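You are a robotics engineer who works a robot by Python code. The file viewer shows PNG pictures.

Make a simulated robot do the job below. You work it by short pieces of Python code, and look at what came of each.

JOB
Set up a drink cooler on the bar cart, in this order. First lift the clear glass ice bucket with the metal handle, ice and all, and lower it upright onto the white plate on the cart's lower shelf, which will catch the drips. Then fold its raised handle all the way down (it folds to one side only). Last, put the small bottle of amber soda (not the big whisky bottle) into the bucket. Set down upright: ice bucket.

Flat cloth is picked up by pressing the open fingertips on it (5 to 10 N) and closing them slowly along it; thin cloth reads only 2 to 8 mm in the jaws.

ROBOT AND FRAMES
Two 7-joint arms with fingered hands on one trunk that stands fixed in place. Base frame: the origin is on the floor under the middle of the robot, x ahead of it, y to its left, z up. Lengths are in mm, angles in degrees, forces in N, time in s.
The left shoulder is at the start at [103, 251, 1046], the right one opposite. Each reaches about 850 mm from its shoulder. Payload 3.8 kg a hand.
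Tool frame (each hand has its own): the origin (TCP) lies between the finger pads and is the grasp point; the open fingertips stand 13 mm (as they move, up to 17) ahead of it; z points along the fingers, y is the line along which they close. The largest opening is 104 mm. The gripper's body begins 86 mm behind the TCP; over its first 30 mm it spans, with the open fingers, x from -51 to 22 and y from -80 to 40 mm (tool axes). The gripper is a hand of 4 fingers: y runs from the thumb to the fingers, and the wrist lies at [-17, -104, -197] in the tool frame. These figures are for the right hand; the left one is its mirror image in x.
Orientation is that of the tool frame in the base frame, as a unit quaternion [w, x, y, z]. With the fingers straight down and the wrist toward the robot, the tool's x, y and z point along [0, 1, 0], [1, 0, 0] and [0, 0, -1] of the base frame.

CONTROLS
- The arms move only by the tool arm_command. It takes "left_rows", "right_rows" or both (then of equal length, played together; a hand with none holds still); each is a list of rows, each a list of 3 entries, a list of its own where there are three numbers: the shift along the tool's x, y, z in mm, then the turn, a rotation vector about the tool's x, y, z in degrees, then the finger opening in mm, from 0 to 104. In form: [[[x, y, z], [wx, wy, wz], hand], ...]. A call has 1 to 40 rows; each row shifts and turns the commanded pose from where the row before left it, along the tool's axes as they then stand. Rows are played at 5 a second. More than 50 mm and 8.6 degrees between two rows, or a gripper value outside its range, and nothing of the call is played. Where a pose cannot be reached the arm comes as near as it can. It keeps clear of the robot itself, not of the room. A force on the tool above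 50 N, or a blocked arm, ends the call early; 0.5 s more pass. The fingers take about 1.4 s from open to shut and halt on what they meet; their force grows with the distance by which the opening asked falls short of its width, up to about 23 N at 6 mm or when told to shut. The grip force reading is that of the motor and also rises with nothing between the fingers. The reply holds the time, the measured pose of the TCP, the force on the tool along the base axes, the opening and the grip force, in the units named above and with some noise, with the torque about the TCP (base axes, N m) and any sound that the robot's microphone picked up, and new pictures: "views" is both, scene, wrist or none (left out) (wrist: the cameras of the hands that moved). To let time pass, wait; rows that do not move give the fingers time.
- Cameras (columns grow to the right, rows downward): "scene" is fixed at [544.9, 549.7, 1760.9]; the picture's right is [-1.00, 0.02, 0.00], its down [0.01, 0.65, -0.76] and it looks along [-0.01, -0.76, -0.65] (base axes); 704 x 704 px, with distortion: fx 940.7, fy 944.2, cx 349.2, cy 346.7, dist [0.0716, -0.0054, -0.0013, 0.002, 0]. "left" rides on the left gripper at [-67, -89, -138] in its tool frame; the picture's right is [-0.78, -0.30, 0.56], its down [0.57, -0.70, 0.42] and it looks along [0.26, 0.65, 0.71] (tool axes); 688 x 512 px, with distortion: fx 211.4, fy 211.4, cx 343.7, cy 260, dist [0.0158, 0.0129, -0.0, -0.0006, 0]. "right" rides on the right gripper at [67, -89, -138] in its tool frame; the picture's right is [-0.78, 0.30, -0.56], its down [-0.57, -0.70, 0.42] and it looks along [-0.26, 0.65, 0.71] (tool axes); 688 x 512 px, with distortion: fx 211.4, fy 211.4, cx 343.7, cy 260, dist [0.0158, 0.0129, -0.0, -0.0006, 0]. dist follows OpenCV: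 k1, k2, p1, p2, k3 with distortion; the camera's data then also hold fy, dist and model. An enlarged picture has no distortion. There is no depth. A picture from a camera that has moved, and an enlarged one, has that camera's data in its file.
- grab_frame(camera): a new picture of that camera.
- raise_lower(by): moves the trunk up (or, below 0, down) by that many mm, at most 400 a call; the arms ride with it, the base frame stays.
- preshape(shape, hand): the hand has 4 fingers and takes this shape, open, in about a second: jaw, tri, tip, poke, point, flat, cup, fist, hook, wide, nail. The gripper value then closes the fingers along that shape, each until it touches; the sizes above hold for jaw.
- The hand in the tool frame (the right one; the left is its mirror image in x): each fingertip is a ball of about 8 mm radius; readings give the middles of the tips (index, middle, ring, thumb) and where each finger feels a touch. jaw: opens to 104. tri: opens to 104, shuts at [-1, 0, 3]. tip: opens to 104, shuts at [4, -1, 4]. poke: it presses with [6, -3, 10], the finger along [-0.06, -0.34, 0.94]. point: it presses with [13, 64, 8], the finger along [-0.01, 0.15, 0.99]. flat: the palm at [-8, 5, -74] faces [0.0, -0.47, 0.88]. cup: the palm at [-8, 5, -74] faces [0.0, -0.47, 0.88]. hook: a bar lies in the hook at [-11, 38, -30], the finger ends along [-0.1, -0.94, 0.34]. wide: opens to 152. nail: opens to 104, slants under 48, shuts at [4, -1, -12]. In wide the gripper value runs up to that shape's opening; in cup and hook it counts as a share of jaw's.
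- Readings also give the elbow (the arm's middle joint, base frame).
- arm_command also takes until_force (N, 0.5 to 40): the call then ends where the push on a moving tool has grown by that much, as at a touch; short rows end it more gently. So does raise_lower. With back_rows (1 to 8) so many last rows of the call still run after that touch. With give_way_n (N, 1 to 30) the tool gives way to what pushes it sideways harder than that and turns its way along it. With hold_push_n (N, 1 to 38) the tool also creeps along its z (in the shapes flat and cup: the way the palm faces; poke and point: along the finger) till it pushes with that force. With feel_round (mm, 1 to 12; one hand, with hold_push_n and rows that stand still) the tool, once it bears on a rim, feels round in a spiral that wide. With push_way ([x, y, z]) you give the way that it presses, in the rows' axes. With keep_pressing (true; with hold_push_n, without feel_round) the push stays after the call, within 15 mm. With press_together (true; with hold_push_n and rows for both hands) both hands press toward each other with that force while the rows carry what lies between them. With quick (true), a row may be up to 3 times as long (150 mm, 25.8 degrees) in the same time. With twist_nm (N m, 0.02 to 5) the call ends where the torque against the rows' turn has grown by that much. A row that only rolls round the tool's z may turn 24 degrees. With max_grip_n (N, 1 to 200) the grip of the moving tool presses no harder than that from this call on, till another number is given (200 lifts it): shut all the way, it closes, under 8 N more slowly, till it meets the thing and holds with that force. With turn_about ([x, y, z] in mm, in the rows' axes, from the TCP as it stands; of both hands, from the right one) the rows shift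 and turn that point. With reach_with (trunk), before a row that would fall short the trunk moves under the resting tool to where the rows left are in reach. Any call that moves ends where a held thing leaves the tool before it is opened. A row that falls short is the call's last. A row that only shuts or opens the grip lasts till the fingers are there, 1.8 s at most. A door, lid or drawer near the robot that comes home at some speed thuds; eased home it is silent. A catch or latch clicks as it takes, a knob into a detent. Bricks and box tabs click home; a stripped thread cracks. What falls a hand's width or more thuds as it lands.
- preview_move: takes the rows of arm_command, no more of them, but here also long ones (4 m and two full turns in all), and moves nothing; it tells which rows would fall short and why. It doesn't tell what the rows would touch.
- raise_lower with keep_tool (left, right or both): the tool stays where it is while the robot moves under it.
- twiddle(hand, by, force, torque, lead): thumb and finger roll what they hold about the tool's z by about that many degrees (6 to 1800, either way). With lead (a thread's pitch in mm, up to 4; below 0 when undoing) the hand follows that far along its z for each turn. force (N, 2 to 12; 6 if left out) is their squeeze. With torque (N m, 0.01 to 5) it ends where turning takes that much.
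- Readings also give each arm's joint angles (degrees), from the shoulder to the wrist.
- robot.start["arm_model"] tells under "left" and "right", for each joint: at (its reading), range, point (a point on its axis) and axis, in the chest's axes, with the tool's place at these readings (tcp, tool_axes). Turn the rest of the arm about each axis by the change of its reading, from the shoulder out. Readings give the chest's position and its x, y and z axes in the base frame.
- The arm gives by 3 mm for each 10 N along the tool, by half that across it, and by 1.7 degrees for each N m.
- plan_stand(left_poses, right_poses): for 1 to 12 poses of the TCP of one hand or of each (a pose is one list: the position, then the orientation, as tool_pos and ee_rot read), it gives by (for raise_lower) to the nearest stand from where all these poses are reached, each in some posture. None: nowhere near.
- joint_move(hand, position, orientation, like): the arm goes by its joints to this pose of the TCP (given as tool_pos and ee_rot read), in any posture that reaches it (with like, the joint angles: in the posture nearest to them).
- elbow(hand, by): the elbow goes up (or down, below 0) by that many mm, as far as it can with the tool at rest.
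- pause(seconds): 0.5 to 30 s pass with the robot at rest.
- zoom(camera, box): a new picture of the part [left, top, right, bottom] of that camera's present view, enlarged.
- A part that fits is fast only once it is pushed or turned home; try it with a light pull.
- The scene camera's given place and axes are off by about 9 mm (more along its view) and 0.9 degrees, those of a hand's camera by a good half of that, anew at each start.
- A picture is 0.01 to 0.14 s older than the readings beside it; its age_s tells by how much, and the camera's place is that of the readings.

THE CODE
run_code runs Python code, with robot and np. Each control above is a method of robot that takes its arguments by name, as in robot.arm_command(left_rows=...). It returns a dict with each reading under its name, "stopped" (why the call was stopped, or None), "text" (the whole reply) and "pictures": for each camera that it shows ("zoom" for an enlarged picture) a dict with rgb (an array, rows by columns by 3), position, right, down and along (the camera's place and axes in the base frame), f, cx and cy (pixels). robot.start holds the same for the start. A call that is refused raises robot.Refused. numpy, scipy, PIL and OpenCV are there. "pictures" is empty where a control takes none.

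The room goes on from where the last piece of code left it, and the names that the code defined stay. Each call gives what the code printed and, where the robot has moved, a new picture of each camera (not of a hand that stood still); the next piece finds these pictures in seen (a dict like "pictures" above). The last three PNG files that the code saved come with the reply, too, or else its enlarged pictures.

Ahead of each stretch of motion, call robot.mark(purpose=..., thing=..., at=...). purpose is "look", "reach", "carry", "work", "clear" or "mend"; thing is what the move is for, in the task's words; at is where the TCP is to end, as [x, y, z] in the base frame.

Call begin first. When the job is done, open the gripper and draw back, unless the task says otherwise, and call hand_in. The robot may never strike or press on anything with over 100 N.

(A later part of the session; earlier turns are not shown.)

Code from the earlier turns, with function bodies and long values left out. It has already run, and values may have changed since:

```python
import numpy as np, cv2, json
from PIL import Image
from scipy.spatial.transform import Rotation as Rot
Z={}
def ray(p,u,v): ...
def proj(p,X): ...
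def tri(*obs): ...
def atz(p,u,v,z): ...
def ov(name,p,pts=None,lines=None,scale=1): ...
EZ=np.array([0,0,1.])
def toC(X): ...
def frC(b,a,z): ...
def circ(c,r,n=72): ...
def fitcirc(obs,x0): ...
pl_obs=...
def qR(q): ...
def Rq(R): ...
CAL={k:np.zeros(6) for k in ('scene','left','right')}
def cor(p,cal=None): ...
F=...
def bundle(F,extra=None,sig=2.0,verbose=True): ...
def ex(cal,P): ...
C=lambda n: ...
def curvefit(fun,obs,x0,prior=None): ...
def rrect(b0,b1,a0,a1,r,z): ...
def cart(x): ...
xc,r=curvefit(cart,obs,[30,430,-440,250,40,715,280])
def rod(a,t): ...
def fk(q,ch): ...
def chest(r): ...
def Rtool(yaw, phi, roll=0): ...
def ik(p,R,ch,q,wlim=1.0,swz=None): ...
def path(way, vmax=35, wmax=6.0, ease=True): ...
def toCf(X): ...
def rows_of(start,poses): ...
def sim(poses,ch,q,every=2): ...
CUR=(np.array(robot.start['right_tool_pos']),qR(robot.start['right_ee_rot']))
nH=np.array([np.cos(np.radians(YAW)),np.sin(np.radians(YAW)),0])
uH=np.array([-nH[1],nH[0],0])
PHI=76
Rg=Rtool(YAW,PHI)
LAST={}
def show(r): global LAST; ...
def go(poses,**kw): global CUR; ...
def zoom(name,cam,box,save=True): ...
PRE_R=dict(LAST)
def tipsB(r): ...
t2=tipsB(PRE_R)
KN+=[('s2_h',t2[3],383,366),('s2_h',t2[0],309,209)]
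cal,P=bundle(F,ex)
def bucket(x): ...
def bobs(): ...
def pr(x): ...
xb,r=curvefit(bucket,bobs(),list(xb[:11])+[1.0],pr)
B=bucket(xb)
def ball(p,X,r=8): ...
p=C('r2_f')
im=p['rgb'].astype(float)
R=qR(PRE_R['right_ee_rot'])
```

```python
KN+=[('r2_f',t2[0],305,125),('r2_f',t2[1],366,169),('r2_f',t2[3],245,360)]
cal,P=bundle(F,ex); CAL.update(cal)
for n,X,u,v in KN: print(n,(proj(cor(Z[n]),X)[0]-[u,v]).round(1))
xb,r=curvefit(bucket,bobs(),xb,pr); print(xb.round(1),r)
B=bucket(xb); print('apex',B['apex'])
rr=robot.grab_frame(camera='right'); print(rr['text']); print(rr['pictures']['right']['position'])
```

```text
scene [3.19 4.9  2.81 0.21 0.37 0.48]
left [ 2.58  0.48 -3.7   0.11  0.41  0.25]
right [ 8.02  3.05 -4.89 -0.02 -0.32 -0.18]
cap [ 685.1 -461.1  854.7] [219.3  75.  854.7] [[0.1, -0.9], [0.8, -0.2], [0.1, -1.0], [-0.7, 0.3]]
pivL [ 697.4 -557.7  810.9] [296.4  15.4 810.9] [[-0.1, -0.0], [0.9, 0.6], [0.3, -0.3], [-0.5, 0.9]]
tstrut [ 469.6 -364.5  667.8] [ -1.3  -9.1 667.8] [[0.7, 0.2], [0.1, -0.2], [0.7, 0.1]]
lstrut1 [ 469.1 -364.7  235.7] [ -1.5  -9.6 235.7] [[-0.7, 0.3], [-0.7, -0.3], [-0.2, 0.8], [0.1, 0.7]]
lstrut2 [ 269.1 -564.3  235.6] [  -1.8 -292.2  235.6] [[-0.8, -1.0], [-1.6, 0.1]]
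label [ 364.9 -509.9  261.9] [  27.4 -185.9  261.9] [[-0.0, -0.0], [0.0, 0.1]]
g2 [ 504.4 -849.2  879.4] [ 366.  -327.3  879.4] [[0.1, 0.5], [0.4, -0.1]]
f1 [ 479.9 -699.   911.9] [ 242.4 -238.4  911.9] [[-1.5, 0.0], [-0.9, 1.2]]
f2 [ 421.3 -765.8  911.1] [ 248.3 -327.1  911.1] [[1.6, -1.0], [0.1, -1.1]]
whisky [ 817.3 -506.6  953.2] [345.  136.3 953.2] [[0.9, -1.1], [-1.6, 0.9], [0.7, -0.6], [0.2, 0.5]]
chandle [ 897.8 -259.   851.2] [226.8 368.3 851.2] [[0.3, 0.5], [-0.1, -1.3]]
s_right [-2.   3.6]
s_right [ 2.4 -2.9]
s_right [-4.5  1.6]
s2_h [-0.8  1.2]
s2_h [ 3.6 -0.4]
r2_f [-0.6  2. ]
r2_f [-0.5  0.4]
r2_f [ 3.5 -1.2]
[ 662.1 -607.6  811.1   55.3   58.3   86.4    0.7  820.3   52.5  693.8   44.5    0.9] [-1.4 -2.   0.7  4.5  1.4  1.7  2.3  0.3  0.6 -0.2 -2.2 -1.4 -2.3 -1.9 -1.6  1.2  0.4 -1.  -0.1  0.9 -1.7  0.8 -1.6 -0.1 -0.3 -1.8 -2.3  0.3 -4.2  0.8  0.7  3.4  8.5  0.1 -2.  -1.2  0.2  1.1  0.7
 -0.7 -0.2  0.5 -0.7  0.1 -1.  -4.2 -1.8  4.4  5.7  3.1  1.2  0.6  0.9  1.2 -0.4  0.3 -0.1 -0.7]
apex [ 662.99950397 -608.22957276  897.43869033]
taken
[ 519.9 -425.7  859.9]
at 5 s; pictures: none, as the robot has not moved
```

```python
APEX=B['apex'].copy()
bias=np.array([-1.5,0.1,1.2])
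G=APEX-Rg@np.array([-1,0,0.5])
robot.mark(purpose='reach',thing='metal handle of the ice bucket',at=G.tolist())
r=go(path([(CUR[0],CUR[1],44),(G-bias,Rg,24)],vmax=20)); G_R=dict(r)
t3=tipsB(r)
zoom('r3_f','right',[250,250,400,400],save=False); zoom('s3_h','scene',[205,235,325,355],save=False)
p=C('r3_f'); p['rgb']=(255*(p['rgb']/255.)**0.7).astype(np.uint8)
ov('o1',p,lines=[ball(p,t) for t in t3[[0,1,3]]],pts=[APEX],scale=1.4)
p=C('s3_h'); ov('o2',p,lines=[ball(p,t) for t in t3[[0,1,3]]],pts=[APEX],scale=1.3)
print('apex in tool',qR(r['right_ee_rot']).T@(APEX-r['right_tool_pos']))
```

```text
stopped: None
time_s 6.6
right_tool_pos [663.9, -604.3, 899.4]
right_contact_force [-0.3, -0.1, -0.3]
right_moment [-0.01, 0.01, 0.0]
right_opening 23.7
right_gripper_force 0.1
right_fingertips [[7.9, 15.9, 3.0], [-11.1, 17.2, 1.7], [-30.5, -6.1, -55.6], [0.6, -11.9, 0.3]]
right_joint angles [33.5, 12.1, 32.3, 88.4, -32.5, 1.1, 31.6]
right_elbow [235.3, -334.2, 765.1]
chest position [89.1, -1.4, 1050.0]
C [305.6 -41.3 899.4]
err [-0.8  2.9  3. ] [0.2 0.1 0. ]
apex in tool [-3.75849709 -1.53313178  1.90325442]
at 7 s; pictures: scene, right, o1.png, o2.png
```

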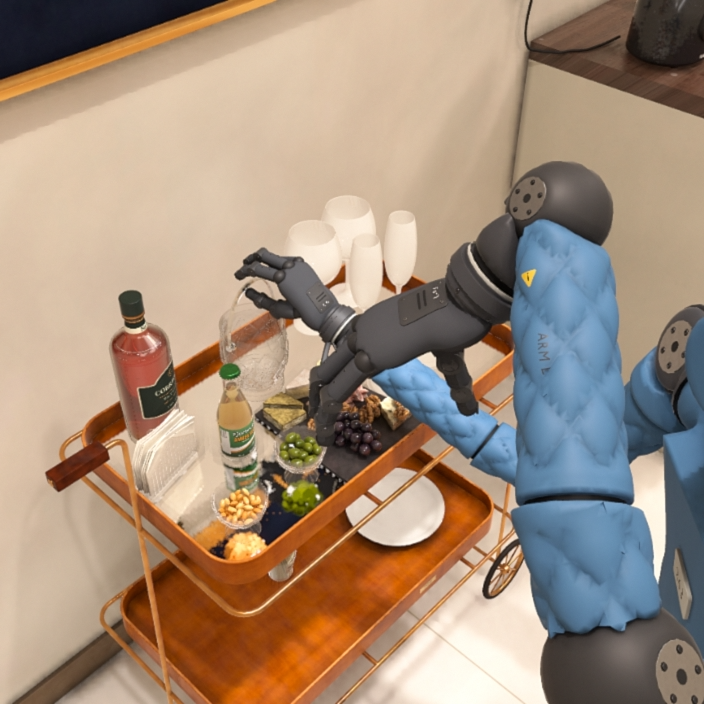

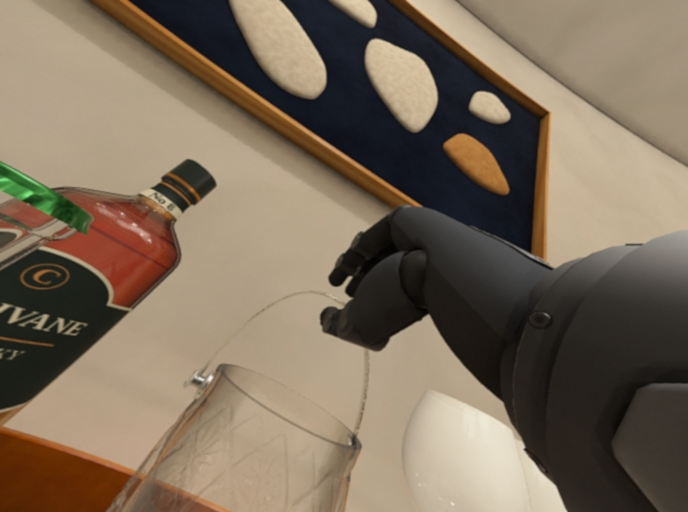

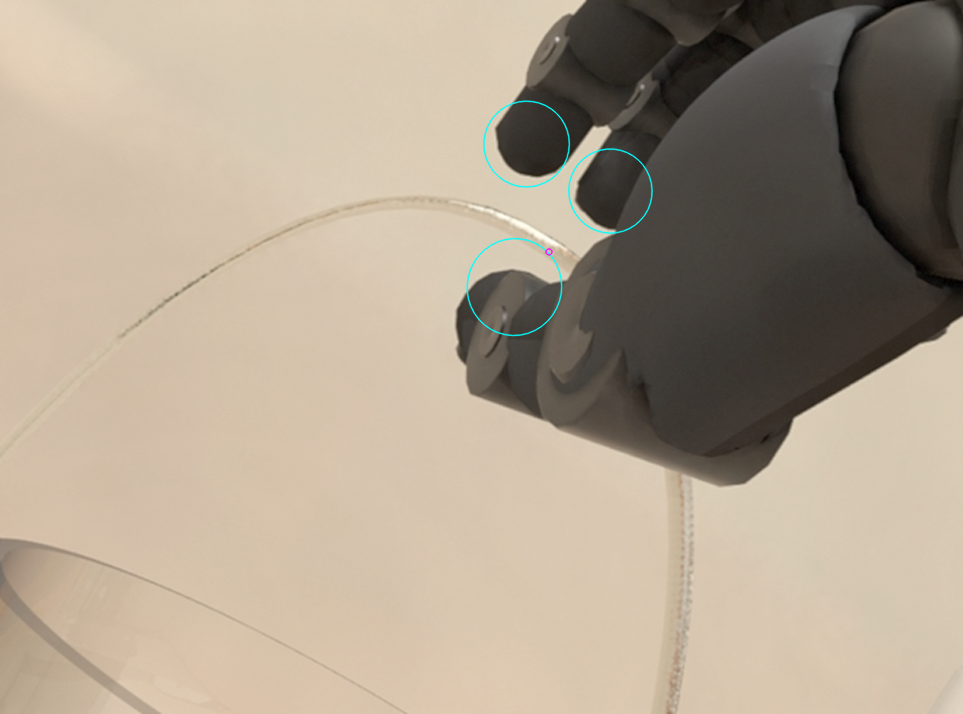

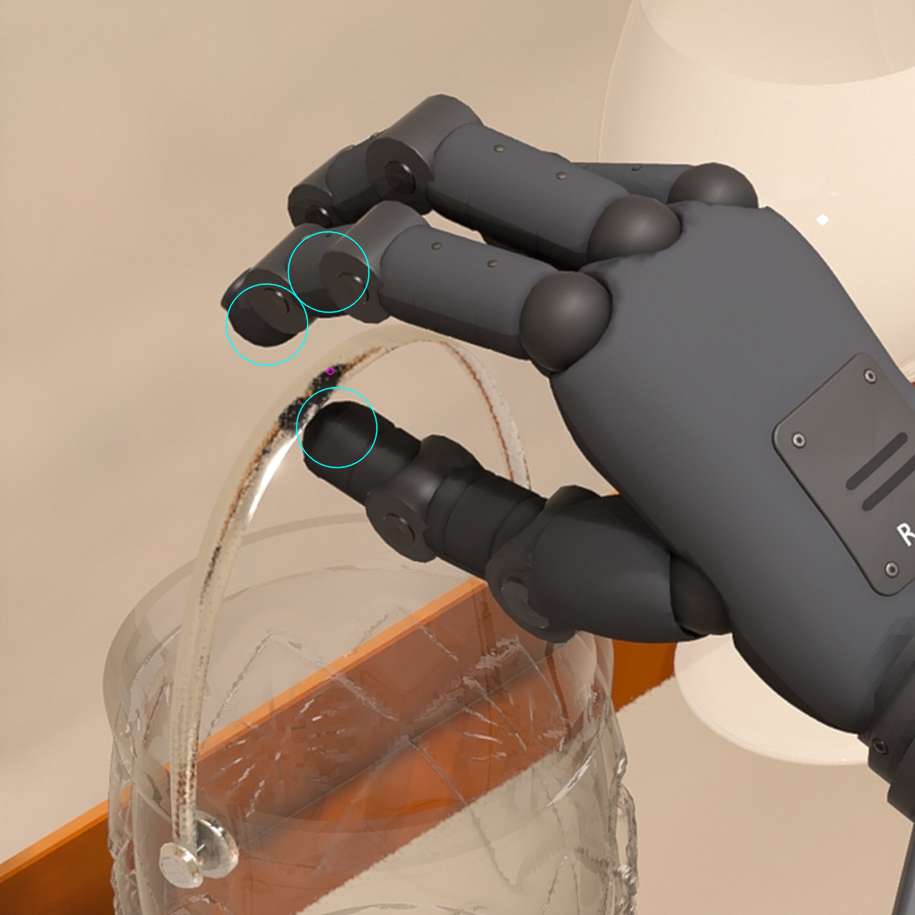

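```python
zoom('r3_f','right',[250,250,400,400],save=False); zoom('s3_h','scene',[205,235,325,355],save=False); zoom('r3_h','right',[170,270,410,470],save=False)
p=C('r3_h'); ov('o1',p,lines=[B['h'],B['rim']],pts=np.r_[B['pv'],[APEX]],scale=1.4)
p=C('r3_f'); p['rgb']=(255*(p['rgb']/255.)**0.7).astype(np.uint8)
ov('o3',p,lines=[ball(p,t) for t in t3[[0,1,3]]],pts=[APEX],scale=1.4)
p=C('s3_h'); ov('o2',p,lines=[ball(p,t) for t in t3[[0,1,3]]],pts=[APEX],scale=1.3)
Rm=qR(G_R['right_ee_rot']); print(Rm.T@(Z['r3_f']['position']-G_R['right_tool_pos']))
print([( (t-APEX)@nH,(t-APEX)@uH,(t-APEX)[2]) for t in t3[[0,1,3]]])
```

```text
[  67.37057939  -89.24578243 -138.80491833]
[(np.float64(5.32877325480739), np.float64(11.619051717490109), np.float64(16.662511859561505)), (np.float64(4.388220926126233), np.float64(-7.384768038968614), np.float64(18.195546751871802)), (np.float64(-4.092018228155916), np.float64(4.381277391887772), np.float64(-9.64876539271529))]
at 7 s; pictures: o1.png, o3.png, o2.png
```

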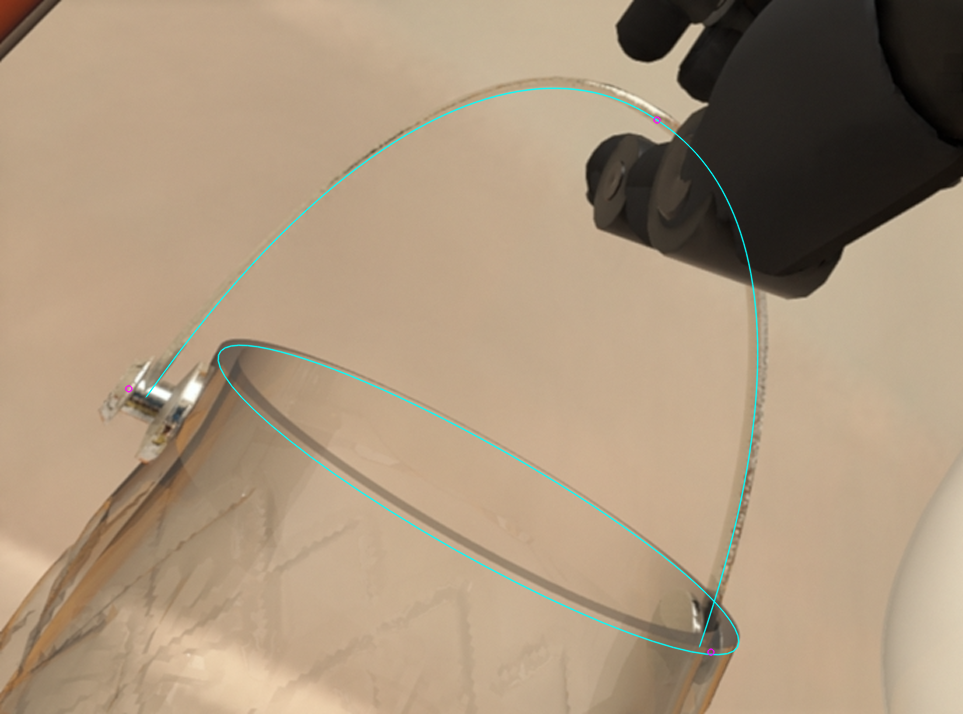

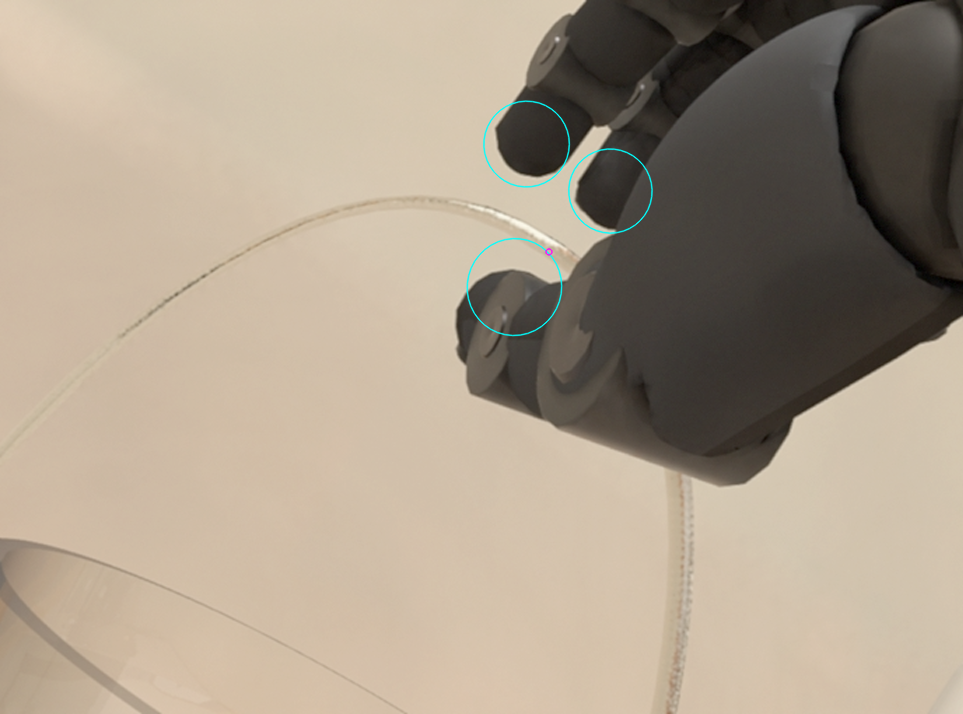

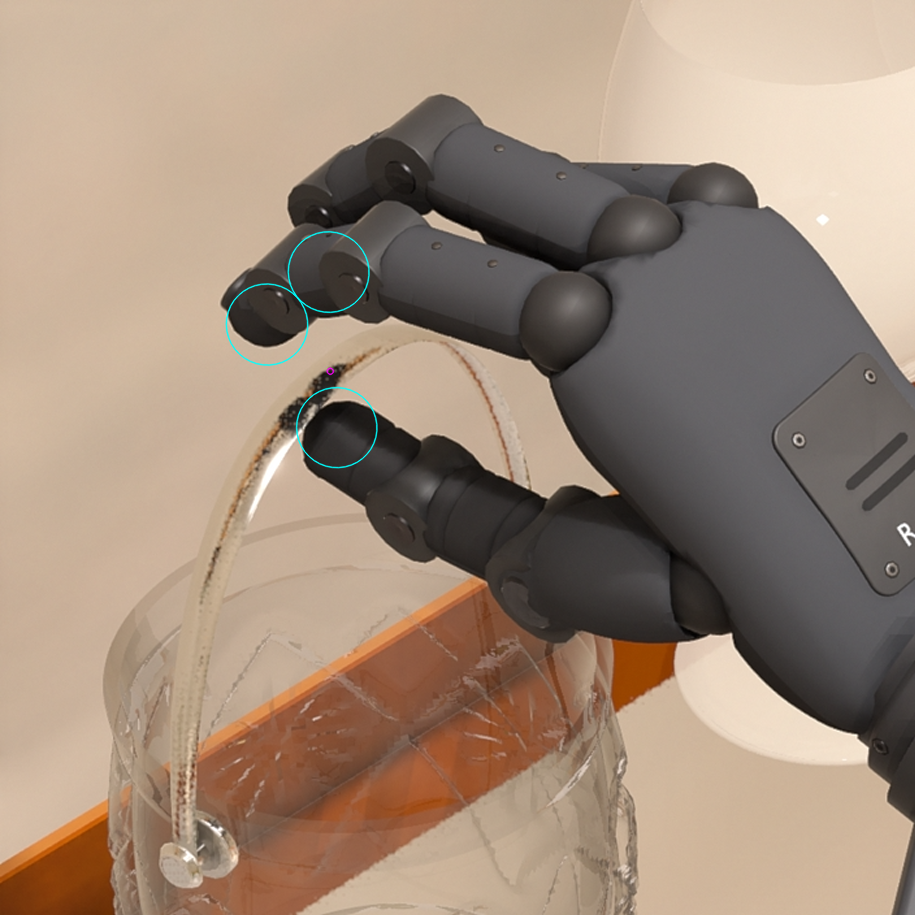

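```python
G2=CUR[0]+5*nH-3*uH
robot.mark(purpose='reach',thing='metal handle of the ice bucket',at=G2.tolist())
r=go([(G2,Rg,24),(G2,Rg,0),(G2,Rg,0),(G2,Rg,0)]); print(r['text'])
t3=tipsB(r)
zoom('r4_f','right',[170,250,410,470],save=False); zoom('s4_h','scene',[195,235,345,405],save=False)
p=C('r4_f'); p['rgb']=(255*(p['rgb']/255.)**0.7).astype(np.uint8)
ov('o1',p,lines=[ball(p,t) for t in t3[[0,1,3]]]+[B['h'],B['rim']],pts=[APEX],scale=1.4)
p=C('s4_h'); ov('o2',p,lines=[ball(p,t) for t in t3[[0,1,3]]]+[B['rim'],B['base']],pts=[APEX],scale=1.3)
```

```text
stopped: None
time_s 9.8
right_tool_pos [666.3, -610.2, 897.5]
right_contact_force [0.1, 0.5, 0.0]
right_moment [-0.02, -0.04, 0.02]
right_opening 0.0
right_gripper_force 15.1
right_fingertips [[6.8, -0.5, 2.9], [-11.2, -0.3, 1.5], [-30.6, -5.0, -63.5], [-1.7, -7.9, 1.8]]
right_joint angles [34.0, 12.6, 32.5, 87.2, -32.3, 1.6, 31.6]
right_elbow [238.1, -337.3, 768.0]
chest position [87.9, -0.7, 1050.3]
C [311.5 -43.8 897.5]
>> right_touch: [-, -, -, [-0.6, -3.6, -3.3]]
err [-0.8  2.3  1.1] [0.3 0.  0.1]
time_s: 9.8
left_tool_pos: [485.4, -20.8, 1202.4]
left_ee_rot: [-0.001, 0.707, 0.707, 0.0]
left_contact_force: [0.1, 0.4, -0.3]
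left_mean force: [-0.11, 0.0, 0.04]
left_moment: [0.0, 0.02, -0.01]
left_opening: 103.7
left_gripper_force: 0.0
left_shape: jaw
left_fingertips: [[-11.7, 58.8, 3.2], [11.5, 60.4, 3.7], [35.4, 60.6, 0.4], [-0.3, -60.8, 0.5]]
left_joint angles: [136.5, 4.1, -63.1, 79.9, 81.1, -115.5, 73.0]
left_elbow: [363.6, 248.6, 1236.3]
right_tool_pos: [666.3, -610.2, 897.5]
right_ee_rot: [0.542, 0.698, 0.368, 0.289]
right_contact_force: [0.1, 0.5, 0.0]
right_mean force: [0.64, 0.52, -0.02]
right_moment: [-0.02, -0.04, 0.02]
right_opening: 0.0
right_gripper_force: 15.1
right_shape: tri
right_fingertips: [[6.8, -0.5, 2.9], [-11.2, -0.3, 1.5], [-30.6, -5.0, -63.5], [-1.7, -7.9, 1.8]]
right_touch: [-, -, -, [-0.6, -3.6, -3.3]]
right_joint angles: [34.0, 12.6, 32.5, 87.2, -32.3, 1.6, 31.6]
right_elbow: [238.1, -337.3, 768.0]
right joints allow a turn about the tool's z of: [150.0, -80.0]
trunk travel left (down, up): [-200.0, 556.0]
chest position: [87.9, -0.7, 1050.3]
chest axes: [[0.974, 0.0003, -0.2266], [0.0, 1.0, 0.0016], [0.2266, -0.0015, 0.974]]
at 10 s; pictures: scene, right, o1.png, o2.png
```

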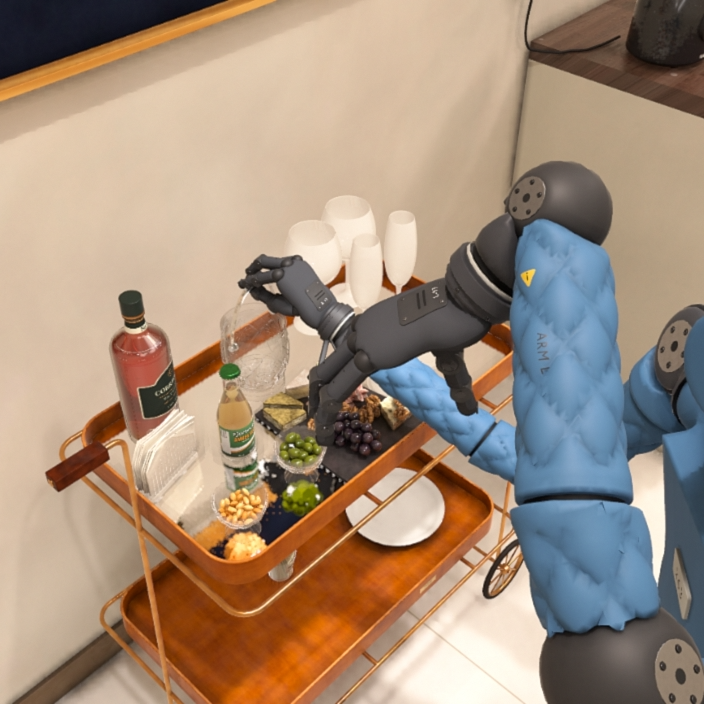

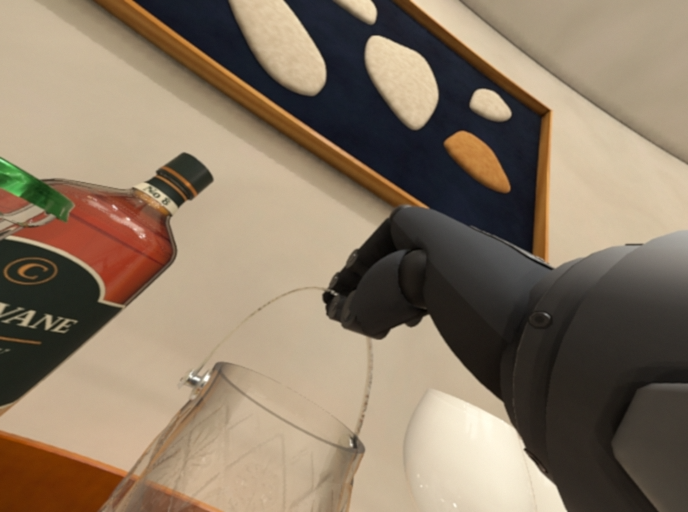

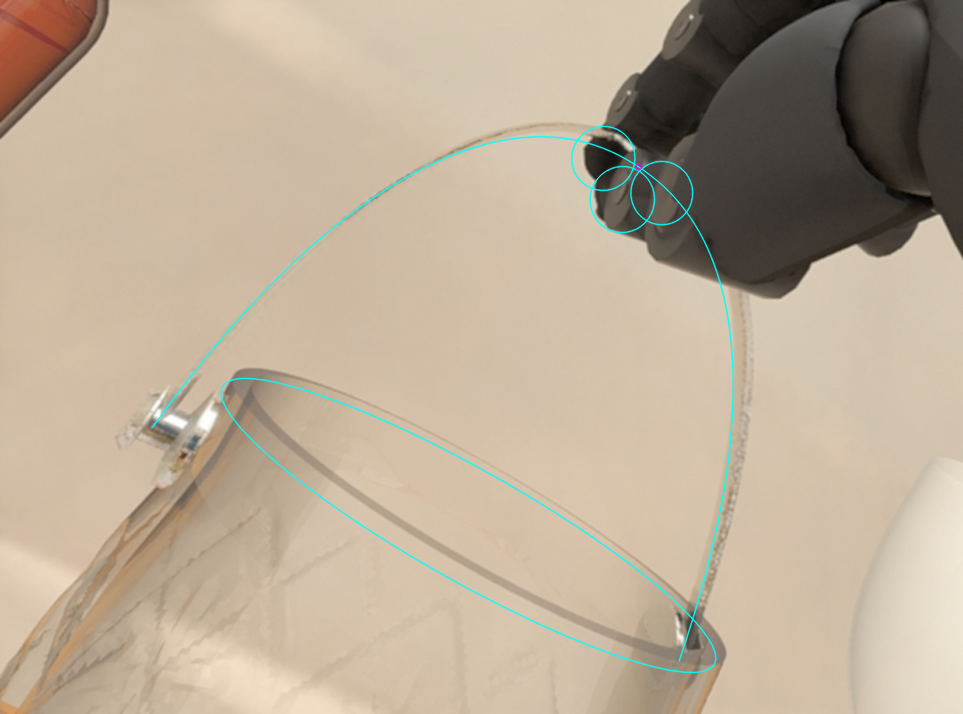

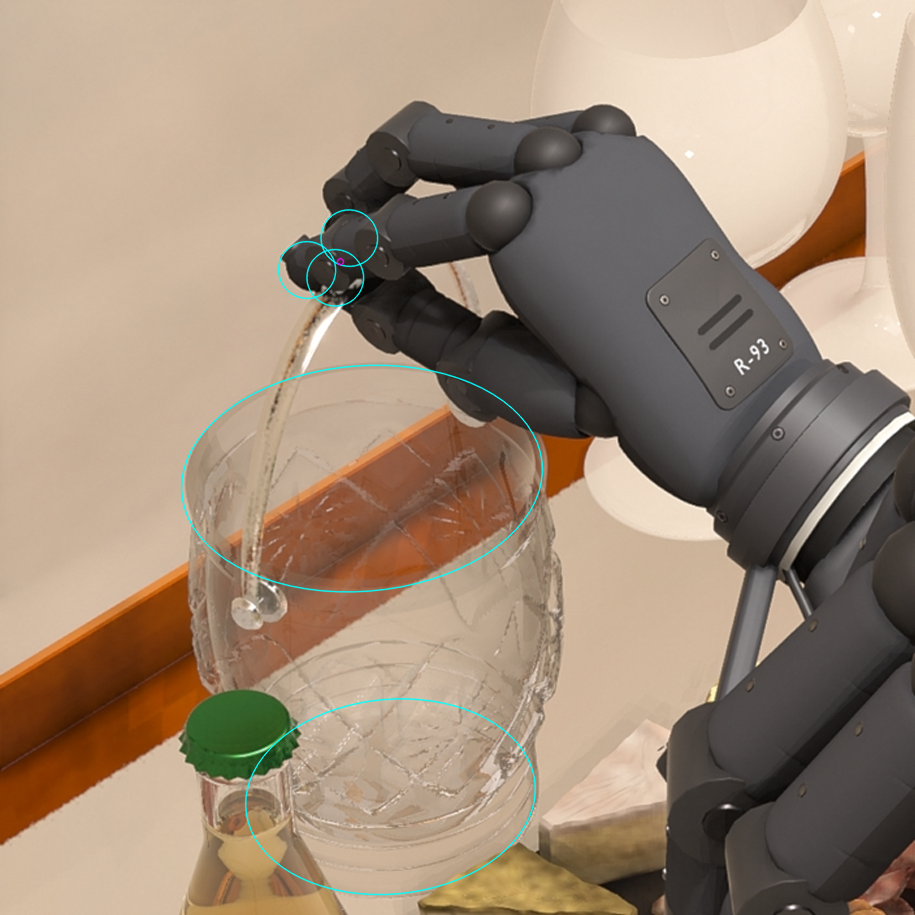

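```python
UP=CUR[0]+[0,0,75]
robot.mark(purpose='carry',thing='ice bucket',at=UP.tolist())
p0=CUR[0].copy()
r=go([(p0+[0,0,h],Rg,0) for h in (3,9,18,30,44,58,69,75)]); print([l for l in r['text'].split('\n') if 'right' in l and ('force' in l or 'touch' in l)])
zoom('r5_f','right',[100,240,440,512]); zoom('s5_h','scene',[180,190,360,400])
```

```text
stopped: None
time_s 12.1
right_tool_pos [666.7, -610.9, 973.0]
right_contact_force [0.1, 0.4, -7.7]
right_moment [-0.03, -0.1, -0.02]
right_opening 0.0
right_gripper_force 23.1
right_fingertips [[5.6, -3.0, 2.2], [-10.6, -1.2, 0.7], [-29.2, -4.4, -65.3], [-1.0, -8.0, 2.8]]
right_joint angles [34.9, 22.0, 24.9, 94.6, -27.5, -13.0, 34.6]
right_elbow [236.5, -382.2, 783.7]
chest position [89.5, -0.8, 1050.5]
C [312.3 -44.  973. ]
>> right_touch: [[5.2, -3.5, -11.1], -, -, [-0.7, -4.3, -4.3]]
err [-0.4  1.6  1.6] [0.4 0.  0.3]
['right_contact_force: [0.1, 0.4, -7.7]', 'right_gripper_force: 23.1', 'right_touch: [[5.2, -3.5, -11.1], -, -, [-0.7, -4.3, -4.3]]']
at 12 s; pictures: scene, right, r5_f.png, s5_h.png
```

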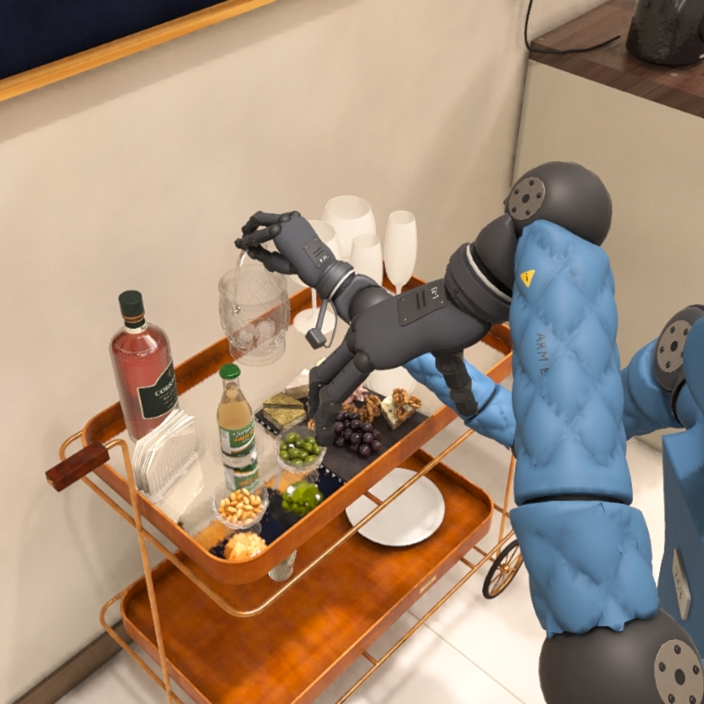

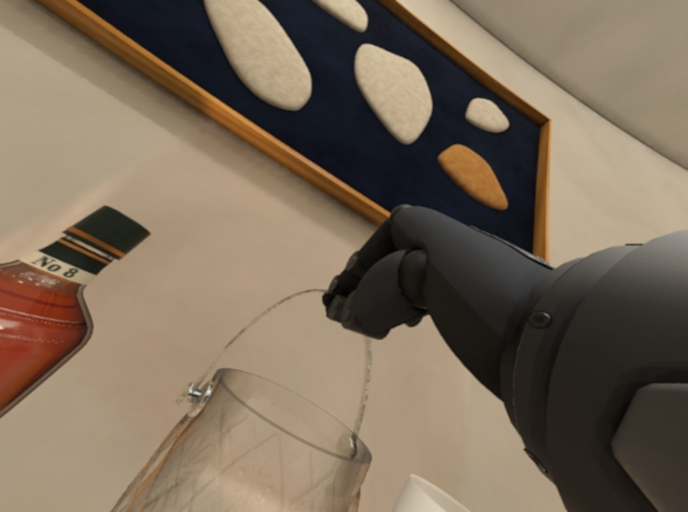

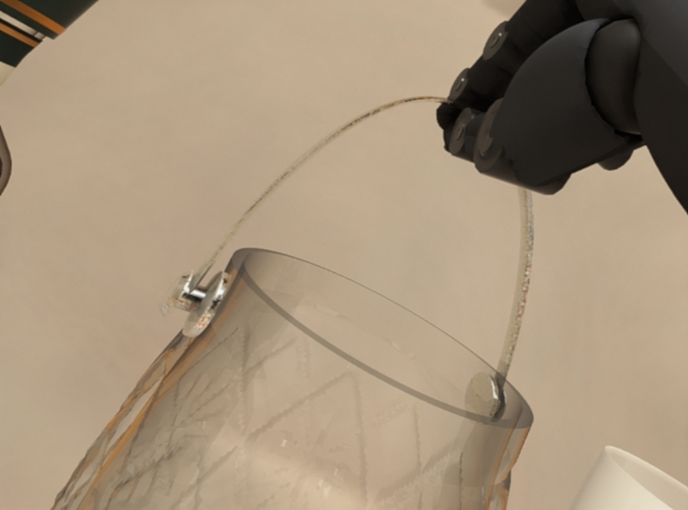

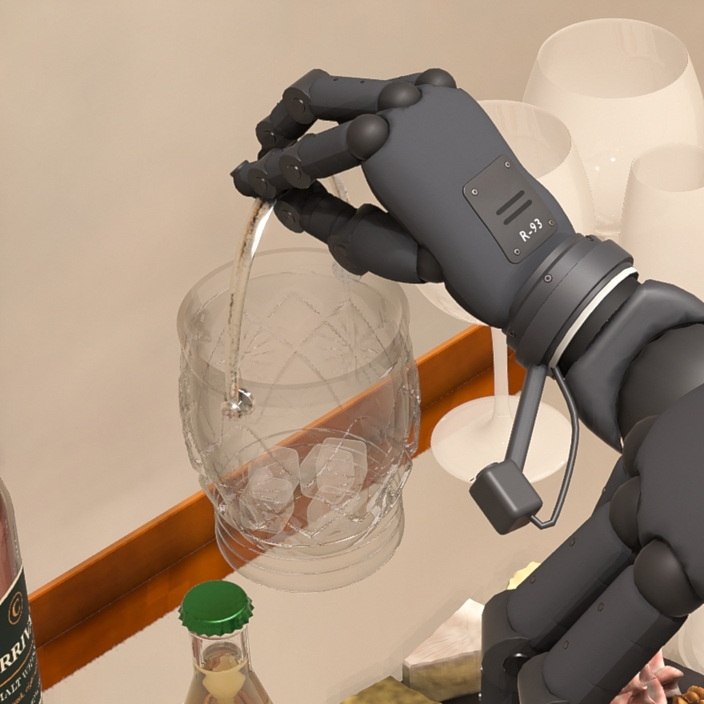

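```python
BK=dict(hw=xb[4],hh=xb[5],zr=xb[7]-xb[2],rr=xb[8],zb=xb[9]-xb[2],rb=xb[10],e=xb[11]); print(BK)
def bk6(x):
    c=np.array(x[:3]); yaw,tn,tu,hg=x[3:7]   # tn: top leans along n, tu: top leans along u, hg: hinge toward n
    R=Rot.from_euler('z',yaw-90,degrees=True).as_matrix()@Rot.from_euler('y',tn,degrees=True).as_matrix()@Rot.from_euler('x',-tu,degrees=True).as_matrix()
    n,u,z=R.T; up=z*np.cos(np.radians(hg))+n*np.sin(np.radians(hg)); t=np.linspace(0,np.pi,90)[:,None]; se=lambda v:np.sign(v)*np.abs(v)**BK['e']
    return {'h':c+BK['hw']*se(np.cos(t))*u+BK['hh']*se(np.sin(t))*up,'rim':c+circ([0,0,BK['zr']],BK['rr'])@R.T,'base':c+circ([0,0,BK['zb']],BK['rb'])@R.T,
            'pv':np.array([c+(BK['hw']+3)*u,c-(BK['hw']+3)*u]),'apex':c+BK['hh']*up,'bc':c+BK['zb']*z}
obs=[('h',C('r5_f'),np.array([(215,255),(280,182),(350,126),(420,99),(527,220),(520,300),(505,360)])),
('h',C('s5_h'),np.array([(232,360),(238,290),(255,220)])),
('rim',C('r5_f'),np.array([(245,249),(330,271),(430,322),(520,390),(533,420)])),
('rim',C('s5_h'),np.array([(177,320),(230,258),(300,248),(410,320)])),
('base',C('s5_h'),np.array([(216,540),(250,580),(310,591),(370,575),(405,525)]))]
def pr5(x):
    b=bk6(x)['pv']; return list(proj(C('s5_h'),b[0])[0]-[230,410])+list(proj(C('r5_f'),b[0])[0]-[178,293])
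x5,r=curvefit(bk6,obs,[662,-607,886,62,0.5,0.5,0.5],pr5); print(x5.round(1),r)
B5=bk6(x5); print('apex',B5['apex'],'base',B5['bc'])
ov('o1',C('r5_f'),lines=[B5['h'],B5['rim'],B5['base']],pts=B5['pv']); ov('o2',C('s5_h'),lines=[B5['h'],B5['rim'],B5['base']],pts=B5['pv'])
Rm=qR(LAST['right_ee_rot']); print('apex in tool',Rm.T@(B5['apex']-LAST['right_tool_pos']),'base rel',B5['bc']-LAST['right_tool_pos'])
```

```text
{'hw': np.float64(58.269631816470124), 'hh': np.float64(86.37595101202852), 'zr': np.float64(9.186740906535533), 'rr': np.float64(52.50472231582036), 'zb': np.float64(-117.29720234458728), 'rb': np.float64(44.48100024069153), 'e': np.float64(0.9328981110591843)}
[ 657.  -608.5  884.5   65.6   -0.7    1.2    0.1] [ 2.4  0.  -0.6  1.   0.4  0.1 -0.4 -1.  -1.   1.3 -0.5  1.2  1.  -0.3  0.1  0.4 -5.5 -1.8 -2.  -1.9 -1.6 -0.9 -1.9 -1.9  0.5  4.9  0.9 -2.4]
apex [ 656.98287547 -606.48181022  970.8278852 ] base [ 657.16719439 -611.43704696  767.21522449]
apex in tool [-1.78754468 -4.69055936 -9.66769516] base rel [  -9.53280561   -0.53704696 -205.78477551]
at 12 s; pictures: o1.png, o2.png
```

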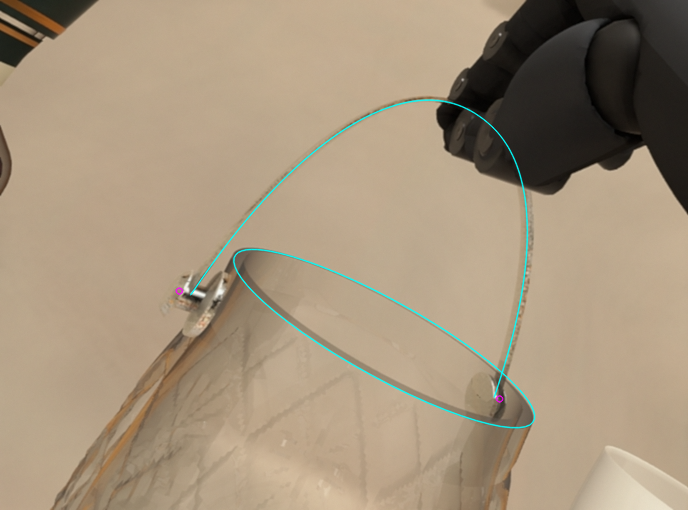

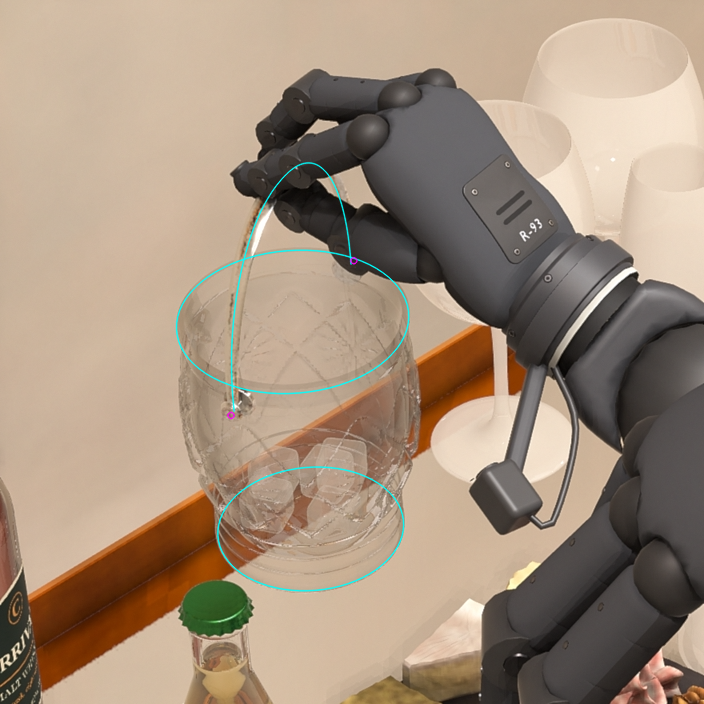

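```python
x,r=fitcirc([(cor(p),q) for p,q in pl_obs],[430,-610,275,90]); print('plate',x,toC(x[:3]),r); PLATE=x
cobs=lambda:[('t',C('s_bl'),np.array([(250,110),(400,235),(490,262),(600,208),(700,128)])),('t',C('s_low'),np.array([(100,304),(300,148),(470,8)])),
('t',C('s_bk2'),np.array([(10,458),(160,365),(600,95)])),('t',C('r_low'),np.array([(262,40),(315,260),(362,445),(410,478),(560,343),(660,248)])),
('t',C('l_low'),np.array([(122,170),(200,210),(430,227),(680,245),(140,60)])),
('l',C('s_low'),np.array([(110,700),(400,437),(555,290),(568,250),(500,183),(420,130)])),('l',C('s_bl'),np.array([(132,400),(250,540),(400,690),(220,290)])),
('l',C('r_low'),np.array([(150,100),(190,300),(222,343)])),('l',C('l_low'),np.array([(148,290),(250,333),(500,382)]))]
xc,r=curvefit(cart,cobs(),xc); print('cart',xc.round(1))
print('olives',toC(tri((C('s_left'),630,422),(C('l_low'),390,125),(C('r_top'),268,150))[0]))
w2=[(CUR[0],Rg,0),(frC(265,-44,995),Rg,0),(frC(150,-34,997),Rtool(-22,PHI),0),(frC(55,35,995),Rtool(2,PHI),0),(frC(-45,125,970),Rtool(22,PHI),0),(frC(-90,130,895),Rtool(20,PHI),0),(frC(-92,90,725),Rtool(5,PHI),0)]
ps2=path(w2,vmax=30,wmax=5,ease=4); print(len(ps2))
pv=robot.preview_move(right_rows=rows_of(CUR,ps2))['text']; print(pv)
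if pv.startswith('every row'):
    robot.mark(purpose='carry',thing='ice bucket',at=w2[-1][0].tolist())
    r=go(ps2)
```

```text
plate [ 416.5 -689.3  276.8   99.9] [ 190.8 -276.3  276.8] [ 0.9  0.8 -0.8  0.5 -0.1  1.2  0.  -2.   1.4 -0.7 -0.4 -0.1 -0.4 -0.3]
cart [  31.5  413.2 -424.   250.6   53.2  717.   281.5]
olives [113.4  45.4 743. ]
28
every row is in reach
right fingertips at the last pose, as now bent (base frame): [[476.0, -222.0, 724.0], [477.0, -239.0, 726.0], [414.0, -264.0, 738.0], [475.0, -229.0, 719.0]]
stopped: None
time_s 18.7
right_tool_pos [474.8, -227.7, 726.7]
right_contact_force [0.2, -0.1, -8.2]
right_moment [0.01, -0.08, 0.01]
right_opening 0.0
right_gripper_force 22.7
right_fingertips [[5.6, -3.0, 2.2], [-10.6, -1.2, 0.7], [-29.2, -4.4, -65.3], [-1.4, -6.1, 2.2]]
right_joint angles [-16.7, -1.1, 3.1, 110.7, -13.6, 33.3, 15.5]
right_elbow [-33.0, -246.1, 750.4]
chest position [88.0, -1.0, 1050.4]
C [-94.4  91.3 726.7]
>> right_touch: [[5.1, -3.1, -11.3], -, -, -]
err [-0.8  2.6  1.7] [ 0.2 -0.   0.2]
at 19 s; pictures: scene, right
```

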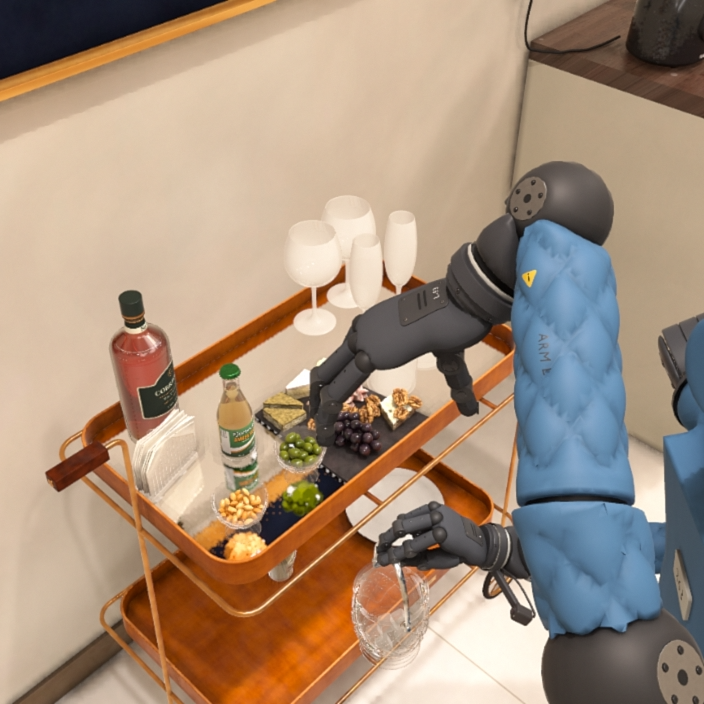

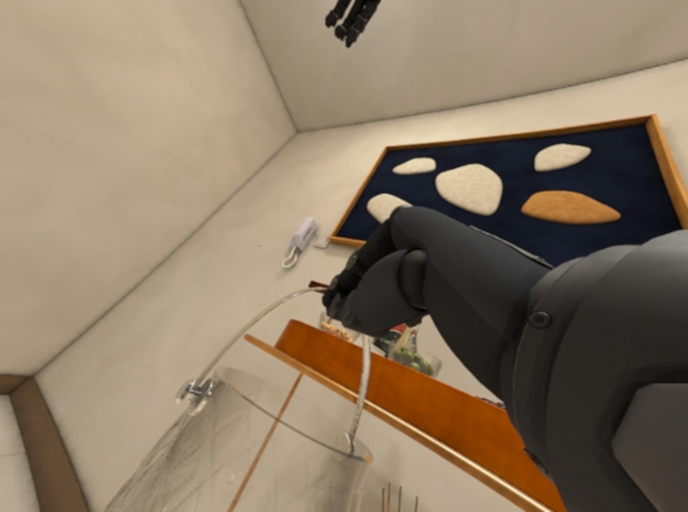

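```python
robot.mark(purpose='carry',thing='ice bucket',at=(CUR[0]-[0,0,200]).tolist())
r=robot.raise_lower(by=-200); show(r); print(r['text'])
CUR=(np.array(r['right_tool_pos']),qR(r['right_ee_rot'])); CH1=chest(r)
```

```text
stopped: None
time_s 21.7
right_tool_pos [475.0, -227.9, 528.2]
right_contact_force [-0.3, 0.7, -8.1]
right_moment [0.0, -0.13, 0.0]
right_opening 0.0
right_gripper_force 22.8
right_fingertips [[6.3, -3.8, 2.3], [-10.6, -1.2, 0.7], [-29.2, -4.4, -65.3], [-1.4, -6.1, 2.2]]
right_joint angles [-17.6, 2.6, 0.7, 117.4, -3.8, 41.6, 6.6]
right_elbow [-14.3, -267.5, 596.8]
chest position [180.9, -0.9, 850.9]
C [-94.1  91.3 528.2]
>> right_touch: [[5.1, -3.5, -12.0], -, -, -]
time_s: 21.7
left_tool_pos: [484.5, -19.5, 1001.7]
left_ee_rot: [-0.001, 0.707, 0.707, 0.001]
left_contact_force: [-0.1, 0.3, -0.9]
left_moment: [-0.06, -0.01, -0.02]
left_opening: 103.7
left_gripper_force: 0.0
left_shape: jaw
left_fingertips: [[-11.7, 58.8, 3.2], [11.5, 60.4, 3.7], [35.4, 60.6, 0.4], [-0.3, -60.8, 0.5]]
left_joint angles: [160.9, 6.9, -65.0, 91.9, 97.2, -115.5, 87.8]
left_elbow: [420.6, 262.5, 1075.4]
right_tool_pos: [475.0, -227.9, 528.2]
right_ee_rot: [0.413, 0.532, 0.582, 0.456]
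right_contact_force: [-0.3, 0.7, -8.1]
right_moment: [0.0, -0.13, 0.0]
right_opening: 0.0
right_gripper_force: 22.8
right_shape: tri
right_fingertips: [[6.3, -3.8, 2.3], [-10.6, -1.2, 0.7], [-29.2, -4.4, -65.3], [-1.4, -6.1, 2.2]]
right_touch: [[5.1, -3.5, -12.0], -, -, -]
right_joint angles: [-17.6, 2.6, 0.7, 117.4, -3.8, 41.6, 6.6]
right_elbow: [-14.3, -267.5, 596.8]
trunk travel left (down, up): [0.0, 756.0]
chest position: [180.9, -0.9, 850.9]
chest axes: [[0.8805, 0.0004, -0.474], [0.0, 1.0, 0.0008], [0.474, -0.0007, 0.8805]]
at 22 s; pictures: scene, right, left
```

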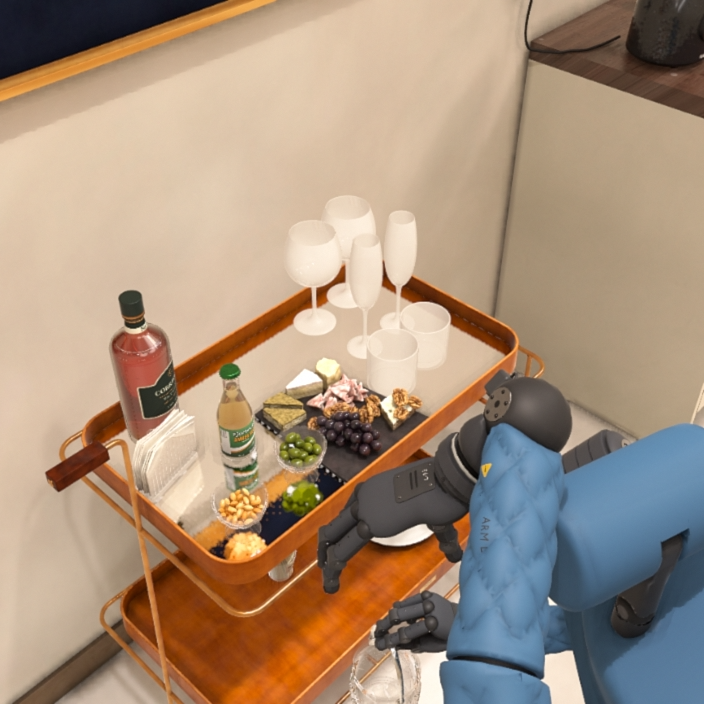

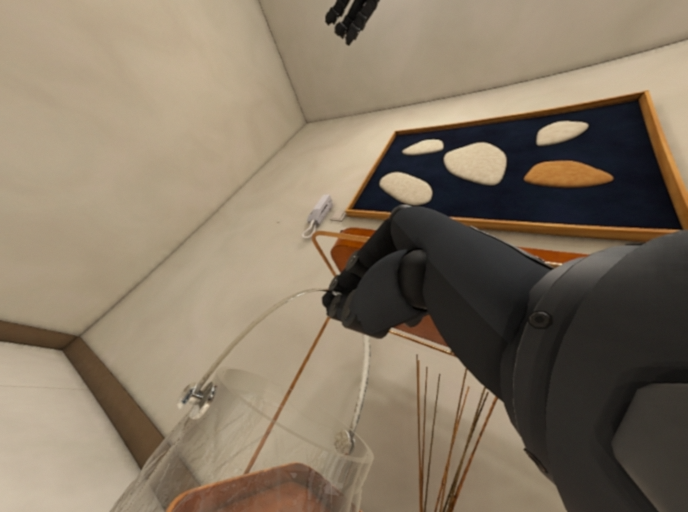

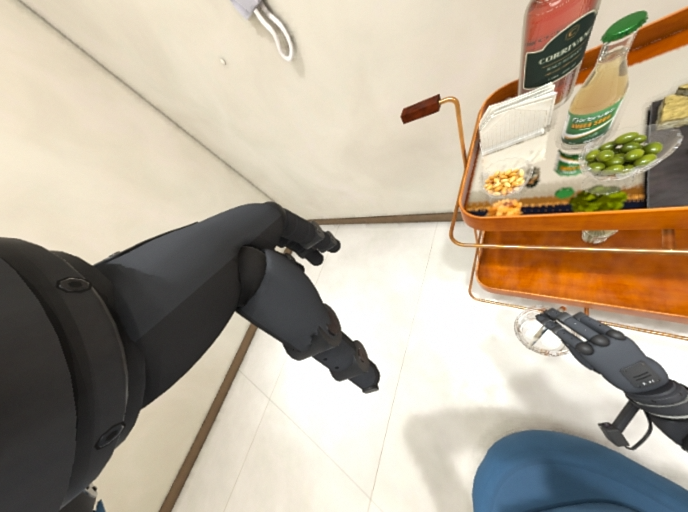

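```python
zoom('r6_f','right',[120,250,470,512]); zoom('s6_h','scene',[330,584,450,704]); zoom('l6_h','left',[490,280,610,370])
```

```text
at 22 s; pictures: r6_f.png, s6_h.png, l6_h.png
```

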